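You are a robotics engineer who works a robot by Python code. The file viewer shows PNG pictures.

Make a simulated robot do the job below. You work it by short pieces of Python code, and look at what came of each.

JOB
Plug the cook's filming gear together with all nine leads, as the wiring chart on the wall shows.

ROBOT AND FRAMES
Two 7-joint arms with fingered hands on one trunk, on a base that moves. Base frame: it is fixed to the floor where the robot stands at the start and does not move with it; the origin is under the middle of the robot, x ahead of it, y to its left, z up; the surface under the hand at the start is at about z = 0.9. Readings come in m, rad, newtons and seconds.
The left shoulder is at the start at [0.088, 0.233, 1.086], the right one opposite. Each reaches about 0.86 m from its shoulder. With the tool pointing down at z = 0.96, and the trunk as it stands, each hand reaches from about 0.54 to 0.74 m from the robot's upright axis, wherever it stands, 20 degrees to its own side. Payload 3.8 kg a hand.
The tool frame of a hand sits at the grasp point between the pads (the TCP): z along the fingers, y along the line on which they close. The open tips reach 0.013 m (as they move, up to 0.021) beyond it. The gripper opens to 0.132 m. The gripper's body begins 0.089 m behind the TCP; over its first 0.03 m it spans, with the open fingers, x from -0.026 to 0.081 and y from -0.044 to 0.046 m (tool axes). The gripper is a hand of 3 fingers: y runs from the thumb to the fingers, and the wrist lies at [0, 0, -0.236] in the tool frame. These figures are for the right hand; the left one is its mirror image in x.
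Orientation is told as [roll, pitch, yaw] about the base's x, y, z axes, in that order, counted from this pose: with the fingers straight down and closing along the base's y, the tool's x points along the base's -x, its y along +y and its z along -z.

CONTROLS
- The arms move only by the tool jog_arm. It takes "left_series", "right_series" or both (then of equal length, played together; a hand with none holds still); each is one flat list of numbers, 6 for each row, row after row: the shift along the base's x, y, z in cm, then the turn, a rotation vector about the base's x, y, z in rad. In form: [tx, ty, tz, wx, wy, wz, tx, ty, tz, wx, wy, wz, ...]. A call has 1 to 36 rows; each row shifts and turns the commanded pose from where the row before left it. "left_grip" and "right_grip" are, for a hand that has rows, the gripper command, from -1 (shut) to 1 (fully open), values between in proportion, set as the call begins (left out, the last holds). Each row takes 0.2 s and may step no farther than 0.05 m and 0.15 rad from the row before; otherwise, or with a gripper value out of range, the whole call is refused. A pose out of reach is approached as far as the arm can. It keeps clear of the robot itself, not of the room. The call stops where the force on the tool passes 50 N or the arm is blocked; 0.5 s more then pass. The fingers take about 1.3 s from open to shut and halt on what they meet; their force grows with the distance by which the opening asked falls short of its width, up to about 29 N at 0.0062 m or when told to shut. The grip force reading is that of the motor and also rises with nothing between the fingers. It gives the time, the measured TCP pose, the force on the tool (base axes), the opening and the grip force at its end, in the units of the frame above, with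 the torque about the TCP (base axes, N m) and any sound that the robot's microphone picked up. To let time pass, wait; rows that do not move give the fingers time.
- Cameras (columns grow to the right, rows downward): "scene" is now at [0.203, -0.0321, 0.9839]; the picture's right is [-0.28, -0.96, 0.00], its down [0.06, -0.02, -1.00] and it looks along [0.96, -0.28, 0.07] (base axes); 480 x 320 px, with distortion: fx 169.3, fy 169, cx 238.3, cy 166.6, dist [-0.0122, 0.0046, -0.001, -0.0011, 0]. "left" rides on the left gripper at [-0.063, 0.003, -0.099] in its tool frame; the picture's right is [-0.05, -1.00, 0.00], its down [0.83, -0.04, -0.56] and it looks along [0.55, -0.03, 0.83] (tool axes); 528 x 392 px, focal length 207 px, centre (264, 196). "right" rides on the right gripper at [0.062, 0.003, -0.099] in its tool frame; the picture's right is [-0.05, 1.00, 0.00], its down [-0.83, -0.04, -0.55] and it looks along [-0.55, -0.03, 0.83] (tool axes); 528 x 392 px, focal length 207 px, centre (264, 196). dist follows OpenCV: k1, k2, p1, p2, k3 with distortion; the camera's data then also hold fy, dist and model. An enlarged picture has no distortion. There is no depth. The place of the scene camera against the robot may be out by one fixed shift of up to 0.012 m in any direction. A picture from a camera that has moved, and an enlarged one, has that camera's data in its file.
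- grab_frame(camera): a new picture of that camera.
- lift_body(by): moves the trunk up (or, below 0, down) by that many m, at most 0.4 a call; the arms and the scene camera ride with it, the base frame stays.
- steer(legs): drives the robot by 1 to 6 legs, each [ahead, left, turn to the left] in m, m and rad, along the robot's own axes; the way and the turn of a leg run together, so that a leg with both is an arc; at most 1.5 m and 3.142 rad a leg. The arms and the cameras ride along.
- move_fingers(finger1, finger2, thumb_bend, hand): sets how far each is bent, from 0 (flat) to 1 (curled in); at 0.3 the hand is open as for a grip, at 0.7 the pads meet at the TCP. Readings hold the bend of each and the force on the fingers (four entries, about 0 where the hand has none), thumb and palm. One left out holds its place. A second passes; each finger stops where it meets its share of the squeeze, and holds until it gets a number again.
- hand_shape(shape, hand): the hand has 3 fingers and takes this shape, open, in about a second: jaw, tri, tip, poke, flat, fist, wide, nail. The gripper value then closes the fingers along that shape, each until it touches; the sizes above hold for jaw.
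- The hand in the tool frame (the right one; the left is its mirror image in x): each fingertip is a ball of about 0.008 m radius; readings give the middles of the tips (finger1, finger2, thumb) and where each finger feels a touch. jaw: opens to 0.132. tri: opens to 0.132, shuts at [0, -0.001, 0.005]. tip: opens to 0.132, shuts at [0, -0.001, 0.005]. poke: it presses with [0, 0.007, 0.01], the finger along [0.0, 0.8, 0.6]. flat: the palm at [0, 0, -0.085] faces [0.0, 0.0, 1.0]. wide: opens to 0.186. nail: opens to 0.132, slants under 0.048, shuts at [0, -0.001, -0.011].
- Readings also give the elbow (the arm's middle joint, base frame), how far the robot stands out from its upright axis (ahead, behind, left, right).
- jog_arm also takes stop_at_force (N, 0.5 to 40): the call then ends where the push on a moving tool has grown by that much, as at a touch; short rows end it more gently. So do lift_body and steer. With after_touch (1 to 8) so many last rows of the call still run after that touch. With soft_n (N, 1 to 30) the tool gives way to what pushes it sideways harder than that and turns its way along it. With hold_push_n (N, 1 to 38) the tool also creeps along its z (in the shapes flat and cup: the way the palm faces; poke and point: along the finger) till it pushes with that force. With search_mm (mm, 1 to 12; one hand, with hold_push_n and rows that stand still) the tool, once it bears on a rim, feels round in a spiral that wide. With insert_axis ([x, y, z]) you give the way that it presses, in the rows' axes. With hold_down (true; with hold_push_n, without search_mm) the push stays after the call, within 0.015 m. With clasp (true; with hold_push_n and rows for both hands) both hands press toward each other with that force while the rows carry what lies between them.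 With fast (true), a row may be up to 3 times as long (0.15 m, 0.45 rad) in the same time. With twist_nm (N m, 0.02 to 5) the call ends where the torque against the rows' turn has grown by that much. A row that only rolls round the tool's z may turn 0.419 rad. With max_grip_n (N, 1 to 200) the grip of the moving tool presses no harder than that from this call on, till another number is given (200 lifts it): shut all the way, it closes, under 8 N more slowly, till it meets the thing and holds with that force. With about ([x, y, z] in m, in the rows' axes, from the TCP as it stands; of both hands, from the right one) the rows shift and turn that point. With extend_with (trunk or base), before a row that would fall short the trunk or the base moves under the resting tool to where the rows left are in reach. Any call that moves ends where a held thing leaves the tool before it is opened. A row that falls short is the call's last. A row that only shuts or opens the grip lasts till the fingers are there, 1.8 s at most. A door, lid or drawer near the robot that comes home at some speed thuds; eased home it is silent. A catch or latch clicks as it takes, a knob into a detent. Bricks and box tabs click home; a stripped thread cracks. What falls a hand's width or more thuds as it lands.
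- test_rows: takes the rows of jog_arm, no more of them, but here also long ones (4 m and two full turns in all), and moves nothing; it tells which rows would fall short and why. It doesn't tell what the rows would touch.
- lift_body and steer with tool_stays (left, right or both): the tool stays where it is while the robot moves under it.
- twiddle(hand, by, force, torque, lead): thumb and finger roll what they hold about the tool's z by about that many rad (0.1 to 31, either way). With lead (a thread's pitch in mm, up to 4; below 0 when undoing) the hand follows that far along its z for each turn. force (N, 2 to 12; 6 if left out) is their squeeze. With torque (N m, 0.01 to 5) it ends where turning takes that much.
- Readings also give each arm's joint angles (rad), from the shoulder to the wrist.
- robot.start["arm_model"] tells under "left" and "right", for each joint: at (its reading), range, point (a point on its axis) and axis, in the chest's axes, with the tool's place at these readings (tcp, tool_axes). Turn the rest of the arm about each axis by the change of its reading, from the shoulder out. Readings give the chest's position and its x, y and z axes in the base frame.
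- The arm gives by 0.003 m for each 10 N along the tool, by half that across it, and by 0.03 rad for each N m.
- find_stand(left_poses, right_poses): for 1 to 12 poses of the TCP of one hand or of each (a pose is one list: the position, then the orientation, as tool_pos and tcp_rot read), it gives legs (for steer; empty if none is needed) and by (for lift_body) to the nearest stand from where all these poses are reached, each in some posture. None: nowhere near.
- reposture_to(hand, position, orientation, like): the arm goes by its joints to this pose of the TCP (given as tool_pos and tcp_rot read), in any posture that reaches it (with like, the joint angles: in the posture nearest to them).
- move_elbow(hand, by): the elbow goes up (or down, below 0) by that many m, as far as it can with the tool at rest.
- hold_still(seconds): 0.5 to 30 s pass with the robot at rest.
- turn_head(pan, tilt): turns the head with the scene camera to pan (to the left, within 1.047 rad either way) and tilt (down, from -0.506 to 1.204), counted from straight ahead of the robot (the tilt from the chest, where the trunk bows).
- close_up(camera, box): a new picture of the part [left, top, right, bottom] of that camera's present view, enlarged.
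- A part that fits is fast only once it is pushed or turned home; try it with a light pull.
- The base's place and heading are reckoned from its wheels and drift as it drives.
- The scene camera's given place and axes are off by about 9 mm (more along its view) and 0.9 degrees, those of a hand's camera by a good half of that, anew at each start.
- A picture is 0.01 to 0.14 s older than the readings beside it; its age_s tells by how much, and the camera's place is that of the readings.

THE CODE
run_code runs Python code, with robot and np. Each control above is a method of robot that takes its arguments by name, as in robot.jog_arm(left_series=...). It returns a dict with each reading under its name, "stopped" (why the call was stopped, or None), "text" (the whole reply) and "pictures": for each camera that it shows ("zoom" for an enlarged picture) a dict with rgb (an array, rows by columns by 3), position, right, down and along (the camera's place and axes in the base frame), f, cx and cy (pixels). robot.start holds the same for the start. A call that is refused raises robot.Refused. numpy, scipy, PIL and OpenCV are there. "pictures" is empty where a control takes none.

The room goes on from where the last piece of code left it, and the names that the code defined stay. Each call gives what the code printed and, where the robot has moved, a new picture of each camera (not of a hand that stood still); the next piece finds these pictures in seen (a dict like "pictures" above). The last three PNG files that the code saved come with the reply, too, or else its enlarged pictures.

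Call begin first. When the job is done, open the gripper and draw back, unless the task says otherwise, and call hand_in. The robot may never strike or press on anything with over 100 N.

Request:
begin()

```text
The code runs in /workdir/runs/start0.
time_s: 0.0
left_tool_pos: [0.4657, -0.0535, 0.9876]
left_tcp_rot: [0.0, -0.001, -0.001]
left_force: [-0.1, -0.5, -0.5]
left_moment: [0.0, -0.02, 0.02]
left_finger_gap: 0.1319
left_gripper_force: 0.0
left_shape: jaw
left_bend: [0.3, 0.3, 0.3]
left_finger forces: [0.0, 0.1, 0.0, 0.0, 0.1, 0.0]
left_fingertips: [[-0.0117, 0.074, 0.0046], [0.012, 0.0742, 0.005], [-0.0005, -0.0744, 0.0041]]
left_joint angles: [2.204, 0.565, -1.154, 1.496, -1.374, 1.775, -0.117]
left_elbow: [0.4024, 0.2308, 1.157]
right_tool_pos: [0.2805, -0.3371, 1.1962]
right_tcp_rot: [0.001, 0.0, -0.001]
right_force: [-0.2, -0.3, 0.0]
right_moment: [-0.01, -0.03, 0.05]
right_finger_gap: 0.1319
right_gripper_force: 0.1
right_shape: jaw
right_bend: [0.3, 0.3, 0.3]
right_finger forces: [0.0, 0.0, 0.1, 0.0, 0.0, 0.0]
right_fingertips: [[0.012, 0.074, 0.0054], [-0.0122, 0.0743, 0.0054], [-0.0001, -0.0755, 0.003]]
right_joint angles: [1.023, 2.512, 0.045, 1.81, -0.539, 1.911, 2.051]
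right_elbow: [0.0305, -0.4465, 1.3065]
trunk travel left (down, up): [-0.375, 0.107]
robot x, y, heading: [0.0015, -0.0008, 0.002]
stands out: [0.553, 0.28, 0.309, 0.528]
chest position: [0.0414, -0.0004, 1.0743]
chest axes: [[0.8929, 0.0, -0.4503], [0.0, 1.0, 0.0], [0.4503, 0.0, 0.8929]]
head pan, tilt: [-0.288, -0.068]
at 0 s; pictures: scene, right, left
```

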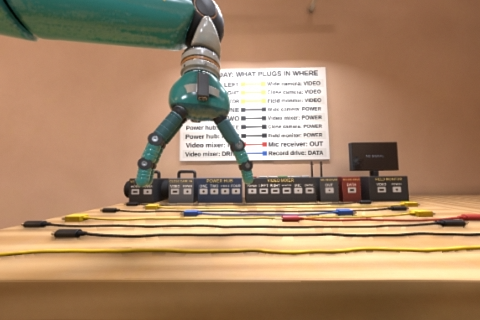

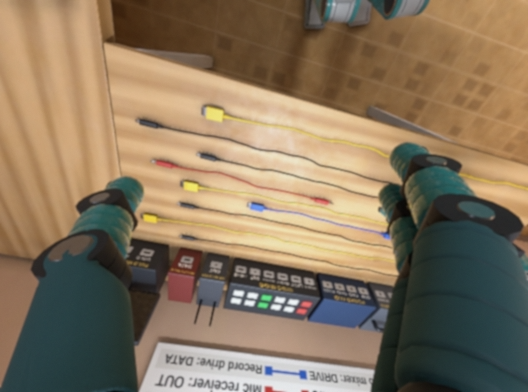

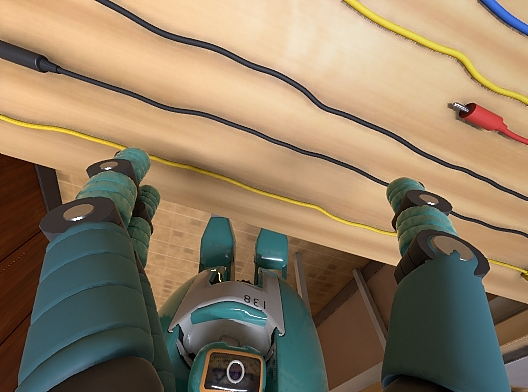

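```python
import json
for k,v in robot.start.items():
    if k not in ('pictures','text'): print(k, v if k!='arm_model' else json.dumps(v, default=lambda o: np.round(o,4).tolist()))
for c,p in robot.start['pictures'].items():
    print(c,{k:(v if k!='rgb' else v.shape) for k,v in p.items()})
r=robot.close_up(camera='scene',box=[170,55,340,170])
print(r.keys(), r['text'])
r2=robot.close_up(camera='scene',box=[115,160,275,215])
r3=robot.close_up(camera='scene',box=[260,150,420,215])
```

```text
stopped None
time_s 0.0
left_tool_pos [0.4657, -0.0535, 0.9876]
left_tcp_rot [0.0, -0.001, -0.001]
left_force [-0.1, -0.5, -0.5]
left_moment [0.0, -0.02, 0.02]
left_finger_gap 0.1319
left_gripper_force 0.0
left_shape jaw
left_bend [0.3, 0.3, 0.3]
left_finger forces [0.0, 0.1, 0.0, 0.0, 0.1, 0.0]
left_fingertips [[-0.0117, 0.074, 0.0046], [0.012, 0.0742, 0.005], [-0.0005, -0.0744, 0.0041]]
left_joint angles [2.204, 0.565, -1.154, 1.496, -1.374, 1.775, -0.117]
left_elbow [0.4024, 0.2308, 1.157]
right_tool_pos [0.2805, -0.3371, 1.1962]
right_tcp_rot [0.001, 0.0, -0.001]
right_force [-0.2, -0.3, 0.0]
right_moment [-0.01, -0.03, 0.05]
right_finger_gap 0.1319
right_gripper_force 0.1
right_shape jaw
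right_bend [0.3, 0.3, 0.3]
right_finger forces [0.0, 0.0, 0.1, 0.0, 0.0, 0.0]
right_fingertips [[0.012, 0.074, 0.0054], [-0.0122, 0.0743, 0.0054], [-0.0001, -0.0755, 0.003]]
right_joint angles [1.023, 2.512, 0.045, 1.81, -0.539, 1.911, 2.051]
right_elbow [0.0305, -0.4465, 1.3065]
trunk travel left (down, up) [-0.375, 0.107]
robot x, y, heading [0.0015, -0.0008, 0.002]
stands out [0.553, 0.28, 0.309, 0.528]
chest position [0.0414, -0.0004, 1.0743]
chest axes [[0.8929, 0.0, -0.4503], [0.0, 1.0, 0.0], [0.4503, 0.0, 0.8929]]
head pan, tilt [-0.288, -0.068]
arm_model {"left": {"at": [2.2047, 0.56479, -1.15419, 1.4961, -1.37323, 1.77448, -0.11694], "range": [[-1.15192, 2.96706], [-0.40143, 2.56563], [-2.56563, 2.56563], [0.03491, 2.51327], [-2.86234, 2.86234], [-2.00713, 2.00713], [-3.00197, 3.00197]], "point": [[0.02, 0.1739, 0.0], [0.0364, 0.2333, 0.031], [0.1117, 0.2411, 0.0913], [0.2858, 0.2304, 0.2375], [0.3099, 0.1423, 0.2776], [0.3122, -0.0545, 0.3246], [0.3369, -0.0545, 0.2755]], "axis": [[0.0, -0.9553, -0.2955], [-0.5923, -0.2381, 0.7697], [-0.7776, -0.0811, -0.6235], [0.627, -0.1739, -0.7594], [-0.0113, 0.9726, -0.2321], [0.8869, 0.1169, 0.447], [-0.4501, -0.0001, 0.893]], "slides": [false, false, false, false, false, false, false], "tcp": [0.4185, -0.0545, 0.1135], "tool_axes": [[-0.893, -0.0002, -0.4501], [-0.0002, 1.0, 0.0], [0.4501, 0.0001, -0.893]]}, "right": {"at": [1.02241, 2.51135, 0.04538, 1.80956, -0.54, 1.91044, 2.04989], "range": [[-1.15192, 2.96706], [-0.40143, 2.56563], [-2.56563, 2.56563], [0.03491, 2.51327], [-2.86234, 2.86234], [-2.00713, 2.00713], [-3.00197, 3.00197]], "point": [[0.02, -0.1739, 0.0], [0.0374, -0.24, 0.0093], [-0.0119, -0.3052, 0.061], [-0.1125, -0.4489, 0.2061], [-0.067, -0.4249, 0.2915], [0.0537, -0.3369, 0.428], [0.0786, -0.3369,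 0.3789]], "axis": [[0.0, -0.9553, 0.2955], [-0.5213, -0.2522, -0.8152], [-0.51, -0.6739, 0.5346], [-0.7072, 0.6823, 0.1855], [0.5964, 0.4347, 0.6747], [-0.4113, 0.8874, -0.2082], [0.4512, -0.0003, -0.8924]], "slides": [false, false, false, false, false, false, false], "tcp": [0.1604, -0.337, 0.2171], "tool_axes": [[-0.8924, 0.0, -0.4512], [0.0002, 1.0, -0.0003], [0.4512, -0.0003, -0.8924]]}}
scene {'position': array([ 0.203 , -0.0321,  0.9839]), 'right': array([-0.2842, -0.9588,  0.    ]), 'down': array([ 0.0644, -0.0191, -0.9977]), 'along': array([ 0.9566, -0.2836,  0.0672]), 'f': 169.3, 'cx': 238.3, 'cy': 166.6, 'fy': 169.0, 'dist': array([-0.0122,  0.0046, -0.001 , -0.0011,  0.    ]), 'model': 'radial', 'age_s': 0.024, 'rgb': (320, 480, 3)}
right {'position': array([ 0.2194, -0.3336,  1.2954]), 'right': array([ 0.0526,  0.9986, -0.0018]), 'down': array([ 0.8298, -0.0428,  0.5565]), 'along': array([ 0.5556, -0.0307, -0.8309]), 'f': 206.9, 'cx': 264.0, 'cy': 196.0, 'age_s': 0.027, 'rgb': (392, 528, 3)}
left {'position': array([ 0.5289, -0.0499,  1.0863]), 'right': array([ 5.200e-02, -9.986e-01,  5.000e-04]), 'down': array([-0.8309, -0.043 ,  0.5547]), 'along': array([-0.554 , -0.0293, -0.832 ]), 'f': 206.9, 'cx': 264.0, 'cy': 196.0, 'age_s': 0.037, 'rgb': (392, 528, 3)}
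dict_keys(['stopped', 'text', '2.76 times; it has an f, cx and cy of its own', 'pictures']) 2.76 times; it has an f, cx and cy of its own
at 0 s; pictures: 002_zoom.png, 003_zoom.png, 004_zoom.png
```

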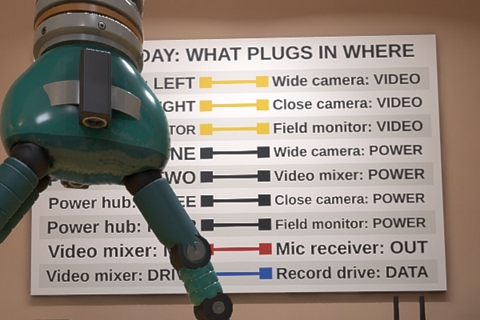

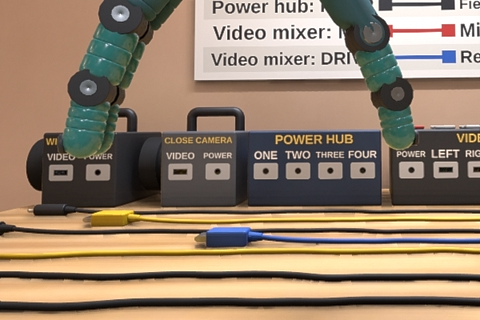

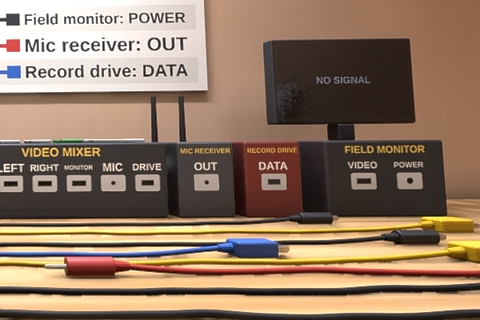

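```python
import numpy as np, cv2
from PIL import Image
from scipy.spatial.transform import Rotation as Rot
np.set_printoptions(precision=4,suppress=True,linewidth=160)
rows=[0,0,4,0,0,0]*4+[0,4.5,1,0,0,0]*7
print(robot.test_rows(left_series=rows)['text'])
r=robot.jog_arm(left_series=rows)
print(r['text'])
r=robot.close_up(camera='scene',box=[170,55,340,170])
r2=robot.close_up(camera='scene',box=[115,160,275,215])
```

```text
every row is in reach
left fingertips at the last pose, as now bent (base frame): [[0.478, 0.335, 1.212], [0.454, 0.335, 1.212], [0.466, 0.186, 1.213]]
time_s: 2.9
left_tool_pos: [0.4615, 0.2583, 1.215]
left_tcp_rot: [-0.002, 0.001, -0.001]
left_force: [0.1, 0.0, 0.6]
left_moment: [0.01, 0.02, 0.0]
left_finger_gap: 0.1319
left_gripper_force: 0.0
left_shape: jaw
left_bend: [0.3, 0.3, 0.3]
left_finger forces: [0.0, 0.0, 0.1, 0.0, 0.0, 0.1]
left_fingertips: [[-0.0117, 0.074, 0.0046], [0.012, 0.0742, 0.005], [-0.0005, -0.0744, 0.0041]]
left_joint angles: [2.901, 1.269, -1.791, 1.344, -0.923, 2.012, -0.869]
left_elbow: [0.2513, 0.4095, 1.308]
right_tool_pos: [0.2807, -0.3374, 1.196]
right_tcp_rot: [0.001, 0.002, -0.001]
right_force: [-0.2, 0.1, -0.9]
right_moment: [-0.02, -0.03, 0.02]
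right_finger_gap: 0.1319
right_gripper_force: 0.0
right_shape: jaw
right_bend: [0.3, 0.3, 0.3]
right_finger forces: [0.0, 0.0, 0.0, 0.0, 0.0, 0.1]
right_fingertips: [[0.012, 0.074, 0.0054], [-0.0122, 0.0743, 0.0054], [-0.0001, -0.0755, 0.003]]
right_joint angles: [1.023, 2.512, 0.045, 1.812, -0.541, 1.909, 2.051]
right_elbow: [0.0305, -0.4465, 1.3065]
left joints allow a turn about the tool's z of: [2.094, -3.84]
trunk travel left (down, up): [-0.375, 0.107]
robot x, y, heading: [0.0015, -0.0008, 0.002]
stands out: [0.551, 0.28, 0.485, 0.528]
chest position: [0.0415, -0.0007, 1.0746]
chest axes: [[0.893, 0.0001, -0.45], [0.0, 1.0, 0.0003], [0.45, -0.0003, 0.893]]
head pan, tilt: [-0.288, -0.066]
at 3 s; pictures: scene, left, 007_zoom.png, 008_zoom.png
```

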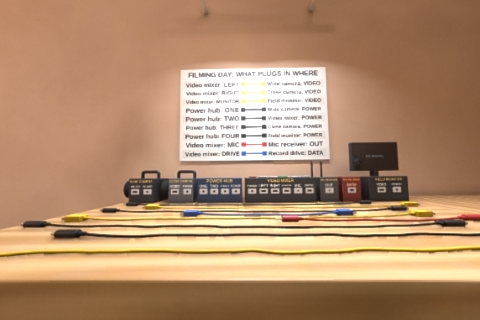

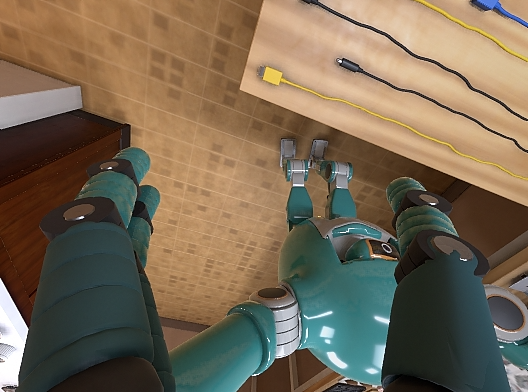

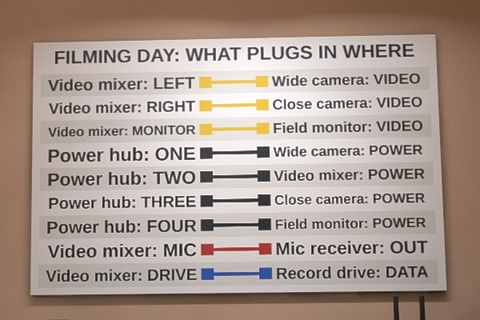

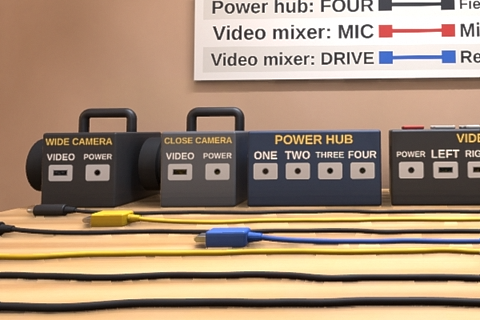

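```python
def cam_R(p): return np.array([p['right'],p['down'],p['along']],float)  # rows
def ray(p,u,v):
    fx=p['f']; fy=p.get('fy',fx)
    if 'dist' in p and p['dist'] is not None and np.any(np.abs(p['dist'])>0):
        K=np.array([[fx,0,p['cx']],[0,fy,p['cy']],[0,0,1.]])
        x,y=cv2.undistortPoints(np.array([[[u,v]]],float),K,np.array(p['dist'],float))[0,0]
    else:
        x=(u-p['cx'])/fx; y=(v-p['cy'])/fy
    d=cam_R(p).T@np.array([x,y,1.]); return d/np.linalg.norm(d)
def hit(p,u,v,z):
    d=ray(p,u,v); o=np.array(p['position'],float); return o+d*(z-o[2])/d[2]
def proj(p,X):
    X=np.asarray(X,float); c=(X-np.array(p['position']))@cam_R(p).T
    x=c[...,0]/c[...,2]; y=c[...,1]/c[...,2]
    fx=p['f']; fy=p.get('fy',fx)
    if 'dist' in p and p['dist'] is not None:
        k1,k2,p1,p2,k3=p['dist']; r2=x*x+y*y; s=1+k1*r2+k2*r2*r2+k3*r2**3
        x,y=x*s+2*p1*x*y+p2*(r2+2*x*x), y*s+p1*(r2+2*y*y)+2*p2*x*y
    u=fx*x+p['cx']; v=fy*y+p['cy']
    bad=c[...,2]<=0
    return np.stack([np.where(bad,-1e5,u),np.where(bad,-1e5,v)],-1)
def tri(obs):
    A=np.zeros((3,3)); b=np.zeros(3)
    for p,u,v in obs:
        d=ray(p,u,v); M=np.eye(3)-np.outer(d,d); A+=M; b+=M@np.array(p['position'])
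    X=np.linalg.solve(A,b)
    return X,[np.round(proj(p,X)-[u,v],1) for p,u,v in obs]
def save(img,name):
    Image.fromarray(np.ascontiguousarray(img)).save(name)
def topview(p,x0,x1,y0,y1,z,s=1000):
    xs=np.arange(x1,x0,-1/s); ys=np.arange(y1,y0,-1/s)
    X,Y=np.meshgrid(xs,ys,indexing='ij')
    uv=proj(p,np.stack([X,Y,np.full_like(X,z)],-1)).astype(np.float32)
    return cv2.remap(p['rgb'],uv[...,0],uv[...,1],cv2.INTER_CUBIC)
g=robot.grab_frame(camera='right'); print(g['text'])
pr=g['pictures']['right']
save(topview(pr,0.1,1.0,-0.8,0.4,0.9,800),'top.png')
```

```text
taken
at 3 s; pictures: top.png
```

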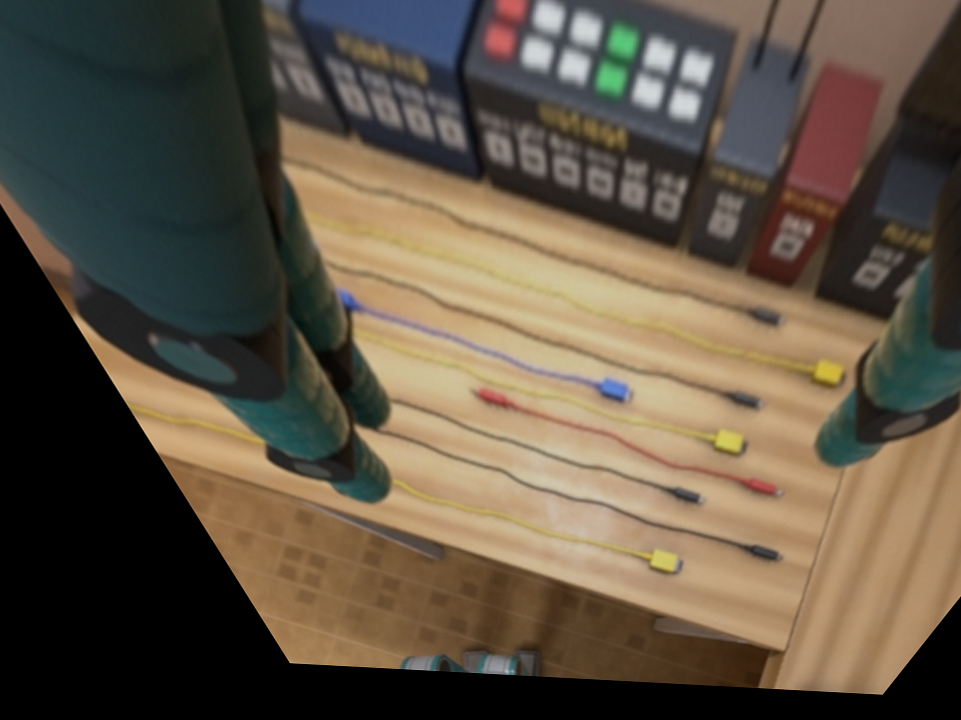

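```python
r=robot.lift_body(by=0.10); print(r['text'])
r=robot.turn_head(pan=-0.288,tilt=0.9); 
save(robot.grab_frame(camera='scene')['pictures']['scene']['rgb'],'a.png')
r=robot.turn_head(pan=-1.0,tilt=0.3); 
save(robot.grab_frame(camera='scene')['pictures']['scene']['rgb'],'b.png')
r=robot.turn_head(pan=0.8,tilt=0.3); 
save(robot.grab_frame(camera='scene')['pictures']['scene']['rgb'],'c.png')
r=robot.turn_head(pan=-0.288,tilt=0.0); print(r['text'])
```

```text
time_s: 5.2
left_tool_pos: [0.4677, 0.2613, 1.3147]
left_tcp_rot: [-0.002, 0.003, -0.002]
left_force: [-0.8, -0.2, -0.2]
left_moment: [-0.03, 0.02, 0.0]
left_finger_gap: 0.1319
left_gripper_force: 0.1
left_shape: jaw
left_bend: [0.3, 0.3, 0.3]
left_finger forces: [0.0, 0.1, 0.0, 0.0, 0.0, 0.0]
left_fingertips: [[-0.0117, 0.074, 0.0046], [0.012, 0.0742, 0.005], [-0.0005, -0.0744, 0.0041]]
left_joint angles: [2.395, 1.091, -1.642, 1.094, -1.009, 2.012, -1.012]
left_elbow: [0.2306, 0.3781, 1.4128]
right_tool_pos: [0.2843, -0.3364, 1.2936]
right_tcp_rot: [0.0, 0.003, 0.0]
right_force: [-0.4, 0.3, 0.1]
right_moment: [0.0, -0.03, -0.02]
right_finger_gap: 0.1319
right_gripper_force: 0.0
right_shape: jaw
right_bend: [0.3, 0.3, 0.3]
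right_finger forces: [0.0, 0.0, 0.0, 0.0, 0.0, 0.0]
right_fingertips: [[0.012, 0.074, 0.0054], [-0.0122, 0.0743, 0.0054], [-0.0001, -0.0755, 0.003]]
right_joint angles: [0.38, 2.562, 0.175, 1.696, -0.522, 1.766, 1.902]
right_elbow: [0.0071, -0.4159, 1.4474]
trunk travel left (down, up): [-0.475, 0.007]
robot x, y, heading: [0.0016, -0.0008, 0.002]
stands out: [0.554, 0.28, 0.452, 0.491]
chest position: [-0.012, -0.0004, 1.178]
chest axes: [[0.9881, 0.0, -0.1536], [0.0, 1.0, 0.0], [0.1536, 0.0, 0.9881]]
head pan, tilt: [-0.288, -0.002]
time_s: 12.0
left_tool_pos: [0.4652, 0.2607, 1.3172]
left_tcp_rot: [-0.002, 0.002, -0.002]
left_force: [-0.3, -0.4, 0.6]
left_moment: [-0.01, 0.01, -0.02]
left_finger_gap: 0.1319
left_gripper_force: 0.1
left_shape: jaw
left_bend: [0.3, 0.3, 0.3]
left_finger forces: [0.1, 0.1, 0.0, 0.0, 0.0, 0.0]
left_fingertips: [[-0.0117, 0.074, 0.0046], [0.012, 0.0742, 0.005], [-0.0005, -0.0744, 0.0041]]
left_joint angles: [2.396, 1.091, -1.642, 1.094, -1.009, 2.012, -1.012]
left_elbow: [0.2299, 0.377, 1.4109]
right_tool_pos: [0.2827, -0.3366, 1.2955]
right_tcp_rot: [0.0, 0.001, 0.0]
right_force: [0.6, 0.6, 0.0]
right_moment: [0.0, 0.0, 0.04]
right_finger_gap: 0.1319
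right_gripper_force: 0.1
right_shape: jaw
right_bend: [0.3, 0.3, 0.3]
right_finger forces: [0.0, 0.1, 0.1, 0.0, 0.0, 0.0]
right_fingertips: [[0.012, 0.074, 0.0054], [-0.0122, 0.0743, 0.0054], [-0.0001, -0.0755, 0.003]]
right_joint angles: [0.382, 2.562, 0.175, 1.696, -0.522, 1.768, 1.902]
right_elbow: [0.0056, -0.4167, 1.4511]
trunk travel left (down, up): [-0.475, 0.007]
robot x, y, heading: [0.0015, -0.0008, 0.002]
stands out: [0.553, 0.28, 0.452, 0.491]
chest position: [-0.0124, -0.0005, 1.178]
chest axes: [[0.9882, 0.0, -0.1532], [0.0, 1.0, 0.0], [0.1532, 0.0, 0.9882]]
head pan, tilt: [-0.286, 0.0]
at 12 s; pictures: scene, right, left, a.png, b.png, c.png
```

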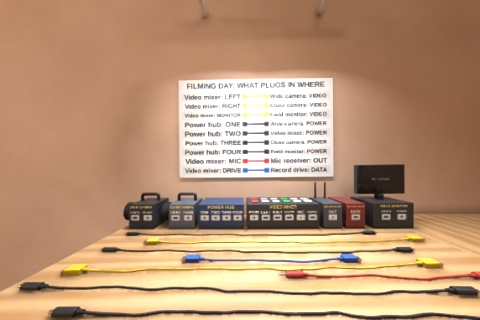

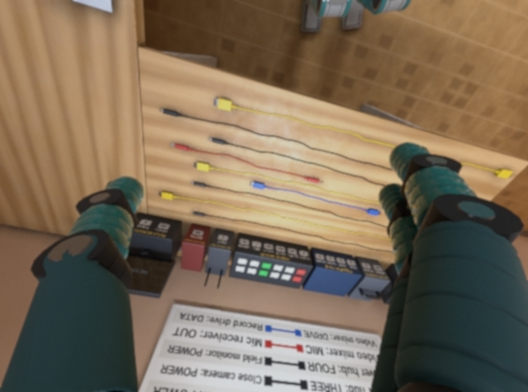

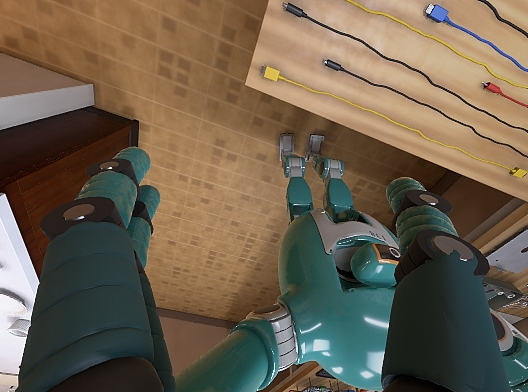

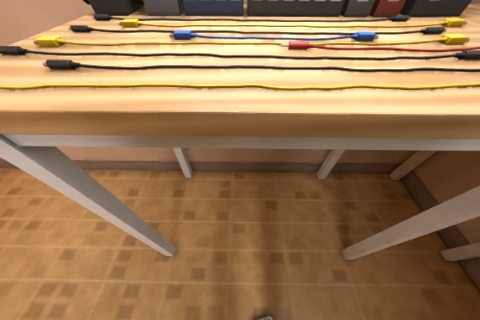

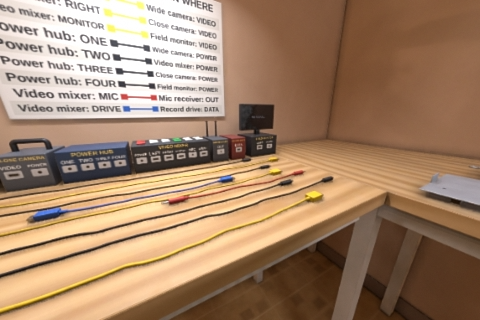

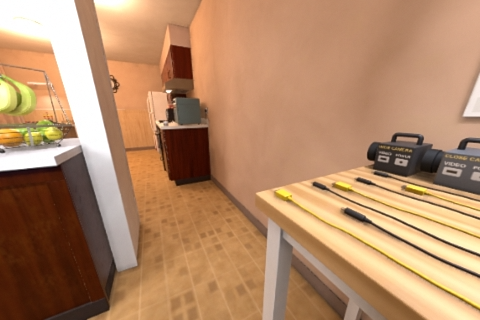

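```python
ps=seen['scene']; print({k:v for k,v in ps.items() if k!='rgb'})
ims=[]
for b in [[120,185,200,238],[190,185,270,238],[260,185,340,238],[340,185,420,238]]:
    z=robot.close_up(camera='scene',box=b)['pictures']['zoom']; ims.append(z)
    print({k:(v if k!='rgb' else v.shape) for k,v in z.items()})
ZS0=ims
save(np.vstack([np.hstack([ims[0]['rgb'],ims[1]['rgb']]),np.hstack([ims[2]['rgb'],ims[3]['rgb']])]),'ports.png')
```

```text
{'position': array([ 0.2183, -0.0325,  1.1079]), 'right': array([-0.2829, -0.9592,  0.    ]), 'down': array([-0.0004,  0.0001, -1.    ]), 'along': array([ 0.9592, -0.2829, -0.0004]), 'f': 169.3, 'cx': 238.3, 'cy': 166.6, 'fy': 169.0, 'dist': array([-0.0122,  0.0046, -0.001 , -0.0011,  0.    ]), 'model': 'radial', 'age_s': 0.042}
{'position': array([ 0.2183, -0.0325,  1.1079]), 'right': array([-0.2829, -0.9592,  0.    ]), 'down': array([-0.0004,  0.0001, -1.    ]), 'along': array([ 0.9592, -0.2829, -0.0004]), 'f': 1009.5, 'cx': 708.4, 'cy': -109.9, 'age_s': 0.042, 'rgb': (320, 480, 3)}
{'position': array([ 0.2183, -0.0325,  1.1079]), 'right': array([-0.2829, -0.9592,  0.    ]), 'down': array([-0.0004,  0.0001, -1.    ]), 'along': array([ 0.9592, -0.2829, -0.0004]), 'f': 1012.7, 'cx': 289.5, 'cy': -110.1, 'age_s': 0.042, 'rgb': (320, 480, 3)}
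{'position': array([ 0.2183, -0.0325,  1.1079]), 'right': array([-0.2829, -0.9592,  0.    ]), 'down': array([-0.0004,  0.0001, -1.    ]), 'along': array([ 0.9592, -0.2829, -0.0004]), 'f': 1005.4, 'cx': -129.1, 'cy': -109.1, 'age_s': 0.042, 'rgb': (320, 480, 3)}
{'position': array([ 0.2183, -0.0325,  1.1079]), 'right': array([-0.2829, -0.9592,  0.    ]), 'down': array([-0.0004,  0.0001, -1.    ]), 'along': array([ 0.9592, -0.2829, -0.0004]), 'f': 995.0, 'cx': -601.9, 'cy': -108.0, 'age_s': 0.042, 'rgb': (320, 480, 3)}
at 12 s; pictures: ports.png
```

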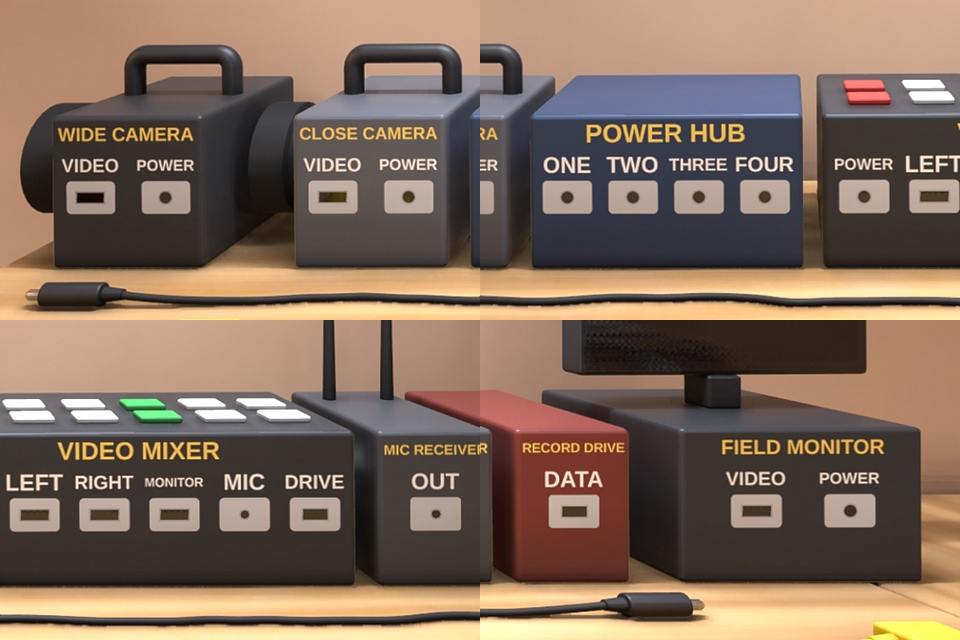

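```python
from scipy.optimize import least_squares
AM=robot.start['arm_model']
R0=np.diag([-1.,1,-1])
def rpy2R(r): return Rot.from_euler('xyz',r).as_matrix()@R0
def R2rpy(R): return Rot.from_matrix(R@R0.T).as_euler('xyz')
def rod(a,t):
    K=np.array([[0,-a[2],a[1]],[a[2],0,-a[0]],[-a[1],a[0],0]]); return np.eye(3)+np.sin(t)*K+(1-np.cos(t))*K@K
def fk(h,q,cp,cA,full=False):
    m=AM[h]; R=np.eye(3); t=np.zeros(3); pts=[];axs=[]
    for i in range(7):
        a=np.array(m['axis'][i]); a=a/np.linalg.norm(a); p=np.array(m['point'][i])
        pts.append(R@p+t); axs.append(R@a)
        Ri=rod(a,q[i]-m['at'][i]); t=t+R@(p-Ri@p); R=R@Ri
    P=R@np.array(m['tcp'])+t; T=R@np.array(m['tool_axes']).T
    C=np.array(cA).T
    if full: return C@P+cp, C@T, [C@p+cp for p in pts],[C@a for a in axs]
    return C@P+cp, C@T
st=robot.hold_still(seconds=0.5)
for h in ('left','right'):
    P,T=fk(h,st[h+'_joint angles'],np.array(st['chest position']),st['chest axes'])
    print(h,P,st[h+'_tool_pos'],R2rpy(T),st[h+'_tcp_rot'])
def ik(h,P,T,cp,cA,q0,it=60):
    lo,hi=np.array(AM[h]['range']).T; q=np.array(q0,float)
    for k in range(it):
        p,t,pts,axs=fk(h,q,cp,cA,True)
        e=np.r_[P-p,0.3*Rot.from_matrix(T@t.T).as_rotvec()]
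        if np.linalg.norm(e)<5e-4: break
        J=np.array([np.r_[np.cross(a,p-o),0.3*a] for a,o in zip(axs,pts)]).T
        w=np.ones(7)
        for _ in range(2):
            Jw=J*w; dq=w*(Jw.T@np.linalg.solve(Jw@Jw.T+4e-4*np.eye(6),e))
            w=np.where(((q>=hi-0.031)&(dq>0))|((q<=lo+0.031)&(dq<0)),0,w)
        dq*=min(1,0.4/np.abs(dq).max()); q=np.clip(q+dq,lo+0.03,hi-0.03)
    return q,np.linalg.norm(e)
cp=np.array(st['chest position']); cA=st['chest axes']
import time; t0=time.time()
q0=[1.5,0.9,-1.0,1.3,0.5,1.5,0.]
for tilt in (0,0.35):
  for z in (0.91,):
    print('tilt',tilt,'z',z)
    for x in np.arange(0.25,0.85,0.05):
        s=''
        for y in np.arange(0.3,-0.71,-0.1):
            T=rpy2R([0,-tilt,0]); best=9
            for qq in (st['right_joint angles'],[1.5,1.0,1.1,1.3,1.3,1.5,0.],[1.5,1.5,1.1,1.0,-1.3,-1.5,0.]):
                q,e=ik('right',np.array([x,y,z]),T,cp,cA,qq,40); best=min(best,e)
                if e<1e-3: break
            s+=' #' if best<1e-3 else ' .'
        print('%.2f'%x,s)
print(time.time()-t0)
```

```text
left [0.4654 0.2599 1.3167] [0.4652, 0.2607, 1.3172] [-0.0024  0.0007  0.0007] [-0.002, 0.002, -0.002]
right [ 0.2817 -0.3374  1.2951] [0.2827, -0.3366, 1.2955] [-0.0015  0.0009  0.0002] [0.0, 0.001, 0.0]
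tilt 0 z 0.91
0.25  . . . . . . # # # # #
0.30  . . . . . . # # # # #
0.35  . . . . . . # # # # #
0.40  . . . . . . # # # # #
0.45  . . . . . . . # # # .
0.50  . . . . . # # # # # .
0.55  . . # . # # # # # . .
0.60  . . . # # # # # . . .
0.65  . . . . . # . . . . .
0.70  . . . . . . . . . . .
0.75  . . . . . . . . . . .
0.80  . . . . . . . . . . .
tilt 0.35 z 0.91
0.25  . . . . . . . . # # #
0.30  . . . . . . . # # # #
0.35  . . . . . . # # # # #
0.40  . . . . . . # # # # #
0.45  . . . . . . # # # # #
0.50  . . . . . . # # # # #
0.55  . . . # # # # # # # .
0.60  . . . # # # # # # # .
0.65  . . . # # # # # # . .
0.70  . . . . # # # # . . .
0.75  . . . . . . . . . . .
0.80  . . . . . . . . . . .
50.703370571136475
at 13 s; pictures: scene
```

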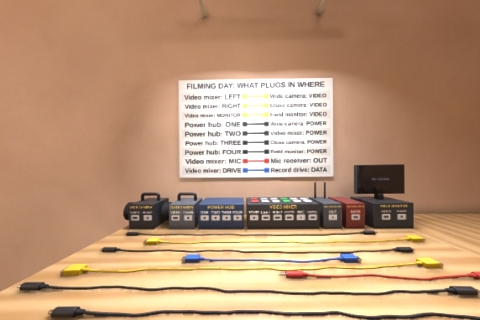

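```python
def rodv(a,t):
    K=np.array([[0,-a[2],a[1]],[a[2],0,-a[0]],[-a[1],a[0],0]])
    return np.eye(3)+np.sin(t)[:,None,None]*K+(1-np.cos(t))[:,None,None]*(K@K)
def samp(h,N=1500000):
    m=AM[h]; lo,hi=np.array(m['range']).T
    q=np.random.uniform(lo[:4]+.03,hi[:4]-.03,(N,4)); 
    W=np.tile(np.array(m['point'][5]),(N,1)); F=np.tile(-np.array(m['axis'][4])*np.sign(-np.dot(m['axis'][4],np.array(m['point'][5])-m['point'][4])),(N,1))
    for i in (3,2,1,0):
        a=np.array(m['axis'][i]); a/=np.linalg.norm(a); p=np.array(m['point'][i]); R=rodv(a,q[:,i]-m['at'][i])
        W=np.einsum('nij,nj->ni',R,W-p)+p; F=np.einsum('nij,nj->ni',R,F)
    return q,W,F
t0=time.time(); SQ,SW,SF=samp('right'); print(time.time()-t0)
def reachmap(cp,cA,zs,tilt):
    C=np.array(cA).T; W=SW@C.T+cp; F=SF@C.T
    tz=np.array([np.sin(tilt),0,-np.cos(tilt)]); P=W+0.236*tz
    ang=np.arccos(np.clip(F@tz,-1,1))
    m=(abs(P[:,2]-zs)<0.012)
    P=P[m];ang=ang[m]
    print('y   ',' '.join('%4.2f'%abs(y) for y in np.arange(0.3,-0.71,-0.1)))
    for x in np.arange(0.25,0.85,0.05):
        s=''
        for y in np.arange(0.3,-0.71,-0.1):
            k=(abs(P[:,0]-x)<0.012)&(abs(P[:,1]-y)<0.025)
            s+=' %4.2f'%ang[k].min() if k.any() else '  .  '
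        print('%.2f'%x,s)
reachmap(cp,cA,0.92,0)
reachmap(cp,cA,0.94,0.4)
reachmap(np.array(robot.start['chest position']),robot.start['chest axes'],0.92,0)
```

```text
3.644766092300415
y    0.30 0.20 0.10 0.00 0.10 0.20 0.30 0.40 0.50 0.60 0.70
0.25  0.96 0.66 0.36 0.23 0.26 0.94 0.69 0.48 0.41 0.47 0.76
0.30  1.09 0.77 0.48 0.30 0.43 0.58 0.67 0.59 0.57 0.64 0.81
0.35  1.33 0.79 0.54 0.40 0.49 0.91 0.79 0.65 0.66 0.78 0.98
0.40   .   0.88 0.70 0.89 0.59 0.67 0.84 0.78 0.78 0.85 1.10
0.45   .   1.05 0.83 0.81 0.67 0.74 0.77 0.92 0.89 1.08 1.24
0.50   .   1.43 0.95 0.86 0.77 0.80 0.94 1.01 1.00 1.09  .  
0.55   .    .   1.20 0.98 1.12 0.90 0.96 0.97 1.11 1.37  .  
0.60   .    .    .   1.21 1.13 1.01 1.05 1.11 1.27  .    .  
0.65   .    .    .    .   1.42 1.24 1.27  .    .    .    .  
0.70   .    .    .    .    .    .    .    .    .    .    .  
0.75   .    .    .    .    .    .    .    .    .    .    .  
0.80   .    .    .    .    .    .    .    .    .    .    .  
y    0.30 0.20 0.10 0.00 0.10 0.20 0.30 0.40 0.50 0.60 0.70
0.25  0.97 0.61 0.58 0.49  .    .    .    .   0.06 0.28 0.56
0.30  1.19 0.64 0.32 0.25  .    .    .   0.30 0.10 0.28 0.58
0.35  0.90 0.51 0.25 0.08 0.46 0.95 0.57 0.28 0.16 0.32 0.60
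0.40  1.06 0.51 0.28 0.12 0.50 0.70 0.52 0.26 0.23 0.39 0.67
0.45  1.43 0.61 0.35 0.25 0.49 0.81 0.57 0.39 0.30 0.50 0.75
0.50   .   0.83 0.48 0.58 0.51 0.52 0.59 0.41 0.39 0.55 0.80
0.55   .   0.93 0.65 0.67 0.48 0.86 0.52 0.66 0.54 0.71 0.95
0.60   .    .   0.68 0.57 0.50 0.69 0.60 0.54 0.69 0.80  .  
0.65   .    .   0.90 0.69 0.78 0.56 0.59 0.64 0.72 1.03  .  
0.70   .    .    .   0.97 0.78 0.67 0.65 0.75 0.94  .    .  
0.75   .    .    .    .    .   0.95 0.96  .    .    .    .  
0.80   .    .    .    .    .    .    .    .    .    .    .  
y    0.30 0.20 0.10 0.00 0.10 0.20 0.30 0.40 0.50 0.60 0.70
0.25  1.24 1.05 0.90 0.84  .    .    .   0.94 0.87 1.03 0.96
0.30  1.16 1.00 0.94 0.82 0.92 1.04 0.96 0.92 0.83 0.90 1.01
0.35  1.24 1.08 0.93 0.98 0.93 1.03 0.94 0.93 0.86 0.98 1.07
0.40  1.29 1.06 0.85 1.04 0.92 1.05 1.01 0.92 0.84 0.89 1.08
0.45  1.56 1.16 1.01 0.90 1.03 0.99 1.04 1.07 0.91 1.07 1.26
0.50   .   1.24 1.00 0.90 0.93 0.96 1.07 1.06 0.97 1.20 1.46
0.55   .   1.62 1.21 1.06 1.07 1.02 1.10 1.12 1.21 1.36  .  
0.60   .    .   1.31 1.17 1.10 1.16 1.24 1.23 1.34 1.51  .  
0.65   .    .    .   1.36 1.28 1.22 1.26 1.34 1.49  .    .  
0.70   .    .    .    .   1.48 1.42 1.47 1.64  .    .    .  
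0.75   .    .    .    .    .    .    .    .    .    .    .  
0.80   .    .    .    .    .    .    .    .    .    .    .
at 13 s; pictures: none, as the robot has not moved
```

```python
S={}
def upd(r):
    for k,v in r.items():
        if k not in('pictures','text'): S[k]=v
    return r
upd(st)
def pose(h): return np.array(S[h+'_tool_pos'],float), rpy2R(S[h+'_tcp_rot'])
def mkrows(dp,dw,step=0.04,astep=0.13,n=None):
    if n is None: n=int(max(1,np.ceil(np.linalg.norm(dp)/step),np.ceil(np.linalg.norm(dw)/astep)))
    return [list(np.r_[np.array(dp)*100/n,np.array(dw)/n])]*n
def flat(rows): return [float(x) for r in rows for x in r]
def brief(h):
    print(h,'p',np.array(S[h+'_tool_pos']),'rot',S[h+'_tcp_rot'],'F',S[h+'_force'],'gap',S[h+'_finger_gap'],'q',S[h+'_joint angles'],'stop',S.get('stopped'))
def jog(h,rows,grip=None,**kw):
    r=None
    for i in range(0,len(rows),36):
        a={h+'_series':flat(rows[i:i+36])}
        if grip is not None: a[h+'_grip']=float(grip)
        r=upd(robot.jog_arm(**a,**kw))
        if r['stopped']: break
    return r
def goto(h,P=None,T=None,step=0.04,astep=0.13,dw=None,**kw):
    p,t=pose(h)
    dp=np.zeros(3) if P is None else np.array(P)-p
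    if dw is None: dw=np.zeros(3) if T is None else Rot.from_matrix(T@t.T).as_rotvec()
    return jog(h,mkrows(dp,dw,step,astep),**kw)
r=upd(robot.steer(legs=[[0,0,-0.295]])); print(r['text'])
```

```text
time_s: 13.7
left_tool_pos: [0.5196, 0.117, 1.3171]
left_tcp_rot: [0.0, 0.004, -0.288]
left_force: [-0.6, 0.8, -0.1]
left_moment: [0.04, 0.01, 0.0]
left_finger_gap: 0.1319
left_gripper_force: 0.0
left_shape: jaw
left_bend: [0.3, 0.3, 0.3]
left_finger forces: [0.0, 0.1, 0.0, 0.0, 0.0, 0.1]
left_fingertips: [[-0.0117, 0.074, 0.0046], [0.012, 0.0742, 0.005], [-0.0005, -0.0744, 0.0041]]
left_joint angles: [2.396, 1.089, -1.642, 1.093, -1.009, 2.014, -1.014]
left_elbow: [0.3296, 0.2961, 1.4113]
right_tool_pos: [0.1743, -0.4037, 1.2946]
right_tcp_rot: [0.004, 0.001, -0.288]
right_force: [-0.9, -0.7, -0.7]
right_moment: [-0.01, -0.06, 0.02]
right_finger_gap: 0.1319
right_gripper_force: 0.0
right_shape: jaw
right_bend: [0.3, 0.3, 0.3]
right_finger forces: [0.0, 0.0, 0.1, 0.0, 0.1, 0.0]
right_fingertips: [[0.012, 0.074, 0.0054], [-0.0122, 0.0743, 0.0054], [-0.0001, -0.0755, 0.003]]
right_joint angles: [0.386, 2.559, 0.173, 1.696, -0.522, 1.768, 1.902]
right_elbow: [-0.1161, -0.4021, 1.4495]
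trunk travel left (down, up): [-0.475, 0.006]
robot x, y, heading: [-0.0033, -0.0005, -0.288]
stands out: [0.553, 0.28, 0.451, 0.492]
chest position: [-0.0117, 0.0025, 1.1783]
chest axes: [[0.9474, -0.2811, -0.153], [0.2845, 0.9587, 0.0004], [0.1466, -0.0439, 0.9882]]
head pan, tilt: [-0.288, 0.0]
at 14 s; pictures: scene, right, left
```

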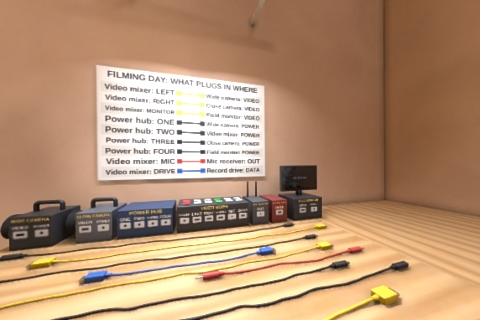

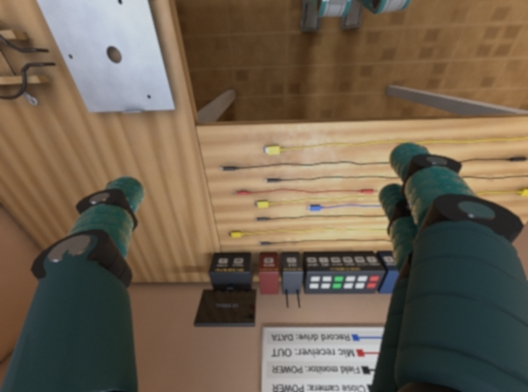

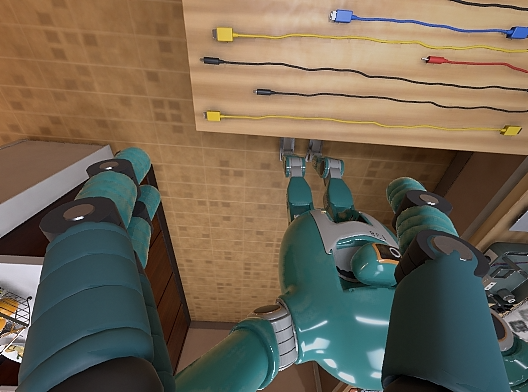

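```python
TH=-0.29
def Rz(a): return Rot.from_euler('z',a).as_matrix()
def B(u,v,z): return Rz(TH)@np.array([u,v,z],float)
def Tb(P): return np.asarray(P,float)@Rz(TH)
def TR(yaw=0,tilt=0): return Rz(TH+yaw)@rpy2R([0,-tilt,0])
upd(robot.turn_head(pan=0,tilt=0.35))
p,t=pose('left')
rows=mkrows(B(0.22,0.58,1.12)-p,[0,0,1.57])
print(robot.test_rows(left_series=flat(rows))['text'])
r=jog('left',rows); brief('left')
pl=r['pictures']['left']
img=pl['rgb'].copy()
for u in (0,0.1,0.2,0.3):
    uv=proj(pl,np.array([B(u,0,z) for z in np.arange(0.0,1.11,0.1)]))
    for i,q in enumerate(uv): cv2.circle(img,(int(q[0]),int(q[1])),3 if i==9 else 1,(255,0,0),-1)
save(cv2.resize(img,None,fx=2,fy=2),'a.png')
```

```text
every row is in reach
left fingertips at the last pose, as now bent (base frame): [[0.309, 0.526, 1.114], [0.302, 0.503, 1.114], [0.448, 0.472, 1.115]]
left p [0.3788 0.4947 1.1182] rot [0.002, 0.002, 1.279] F [-0.1, -0.2, -0.1] gap 0.1319 q [2.108, 2.3, -1.649, 1.826, -1.347, 1.904, -0.04] stop None
Traceback (most recent call last):
  File "code9", line 12, in <module>
    pl=r['pictures']['left']
       ~~~~~~~~~~~~~^^^^^^^^
KeyError: 'left'
at 18 s; pictures: scene, left
```

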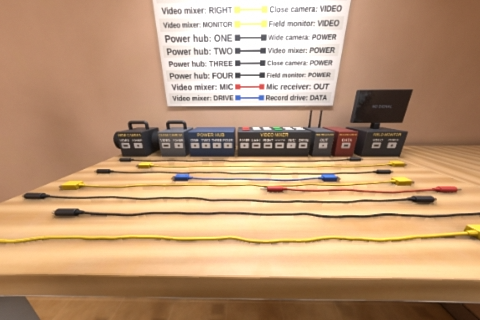

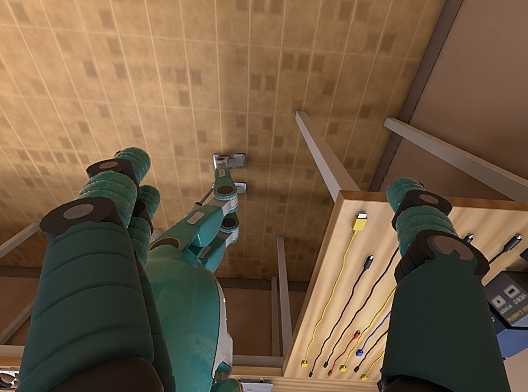

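```python
pl=seen['left']
img=pl['rgb'].copy()
for u in (0,0.1,0.2,0.3):
    uv=proj(pl,np.array([B(u,0,z) for z in np.arange(0.0,1.11,0.1)]))
    for i,q in enumerate(uv): cv2.circle(img,(int(q[0]),int(q[1])),3 if i==9 else 1,(255,0,0),-1)
save(cv2.resize(img[::-1,::-1],None,fx=2,fy=2),'a.png')
print(Tb(hit(pl,341,191,0.9)),Tb(hit(pl,283,376,0.9)))
```

```text
[0.369  0.4518 0.9   ] [ 0.3631 -0.5192  0.9   ]
at 18 s; pictures: a.png
```

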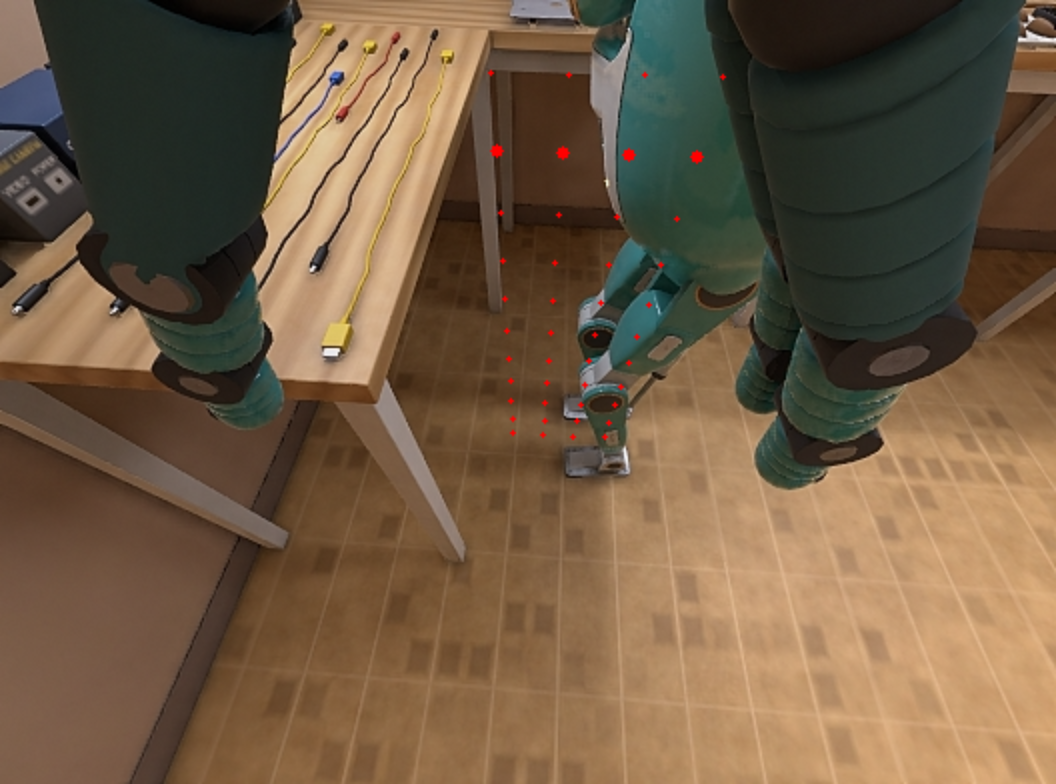

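```python
p,t=pose('right')
rows=mkrows(B(0.50,-0.38,1.10)-p,[0,0,0])
print(robot.test_rows(right_series=flat(rows))['text'])
r=jog('right',rows); brief('right')
upd(robot.turn_head(pan=-0.9,tilt=0.0))
ims=[]
for sh in ('jaw','tri','tip','nail'):
    r=upd(robot.hand_shape(shape=sh,hand='right')); print(sh,'open',r['right_fingertips'],r['right_bend'])
    r=jog('right',[[0]*6],grip=-0.7); print('  ',r['right_finger_gap'],r['right_fingertips'],r['right_bend'])
    ps=robot.grab_frame(camera='scene')['pictures']['scene']; c=proj(ps,pose('right')[0]+[0,0,0.05])
    z=robot.close_up(camera='scene',box=[c[0]-75,c[1]-50,c[0]+75,c[1]+50])['pictures']['zoom']
    h=robot.grab_frame(camera='right')['pictures']['right']['rgb']
    ims.append(np.hstack([z['rgb'],cv2.resize(h,(431,320))]))
save(np.vstack(ims),'shapes.png')
```

```text
every row is in reach
right fingertips at the last pose, as now bent (base frame): [[0.381, -0.431, 1.096], [0.404, -0.438, 1.096], [0.35, -0.578, 1.096]]
right p [ 0.3709 -0.5084  1.0993] rot [0.002, 0.003, -0.288] F [0.1, -0.1, -0.1] gap 0.1319 q [-0.873, 2.567, 0.946, 1.183, -0.895, 1.471, 1.791] stop None
jaw open [[0.012, 0.074, 0.0054], [-0.0122, 0.0743, 0.0054], [-0.0001, -0.0755, 0.003]] [0.3, 0.3, 0.3]
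   0.021 [[0.0122, 0.0157, 0.0058], [-0.0116, 0.0162, 0.0052], [-0.0005, -0.0186, 0.0033]] [0.65, 0.65, 0.63]
tri open [[0.012, 0.0729, 0.0054], [-0.0116, 0.0729, 0.0055], [-0.0004, -0.0737, 0.0051]] [0.31, 0.31, 0.31]
   0.0191 [[0.0122, 0.0131, 0.0041], [-0.0121, 0.0131, 0.0038], [-0.0002, -0.0153, 0.0026]] [0.67, 0.67, 0.65]
tip open [[0.0118, 0.0712, 0.0057], [-0.0121, 0.0718, 0.0062], [0.0003, -0.0741, 0.0053]] [0.31, 0.31, 0.32]
   0.0189 [[0.0121, 0.0182, 0.0051], [-0.0118, 0.0162, 0.0047], [-0.0005, -0.0184, 0.0035]] [0.64, 0.64, 0.64]
nail open [[0.0114, 0.0723, 0.0056], [-0.0121, 0.0714, 0.0057], [-0.0002, -0.0747, 0.0055]] [0.31, 0.31, 0.33]
   0.0187 [[0.0118, 0.0173, -0.0118], [-0.0119, 0.0174, -0.0111], [-0.0001, -0.0185, -0.0127]] [0.7, 0.7, 0.53]
at 36 s; pictures: scene, right, shapes.png
```

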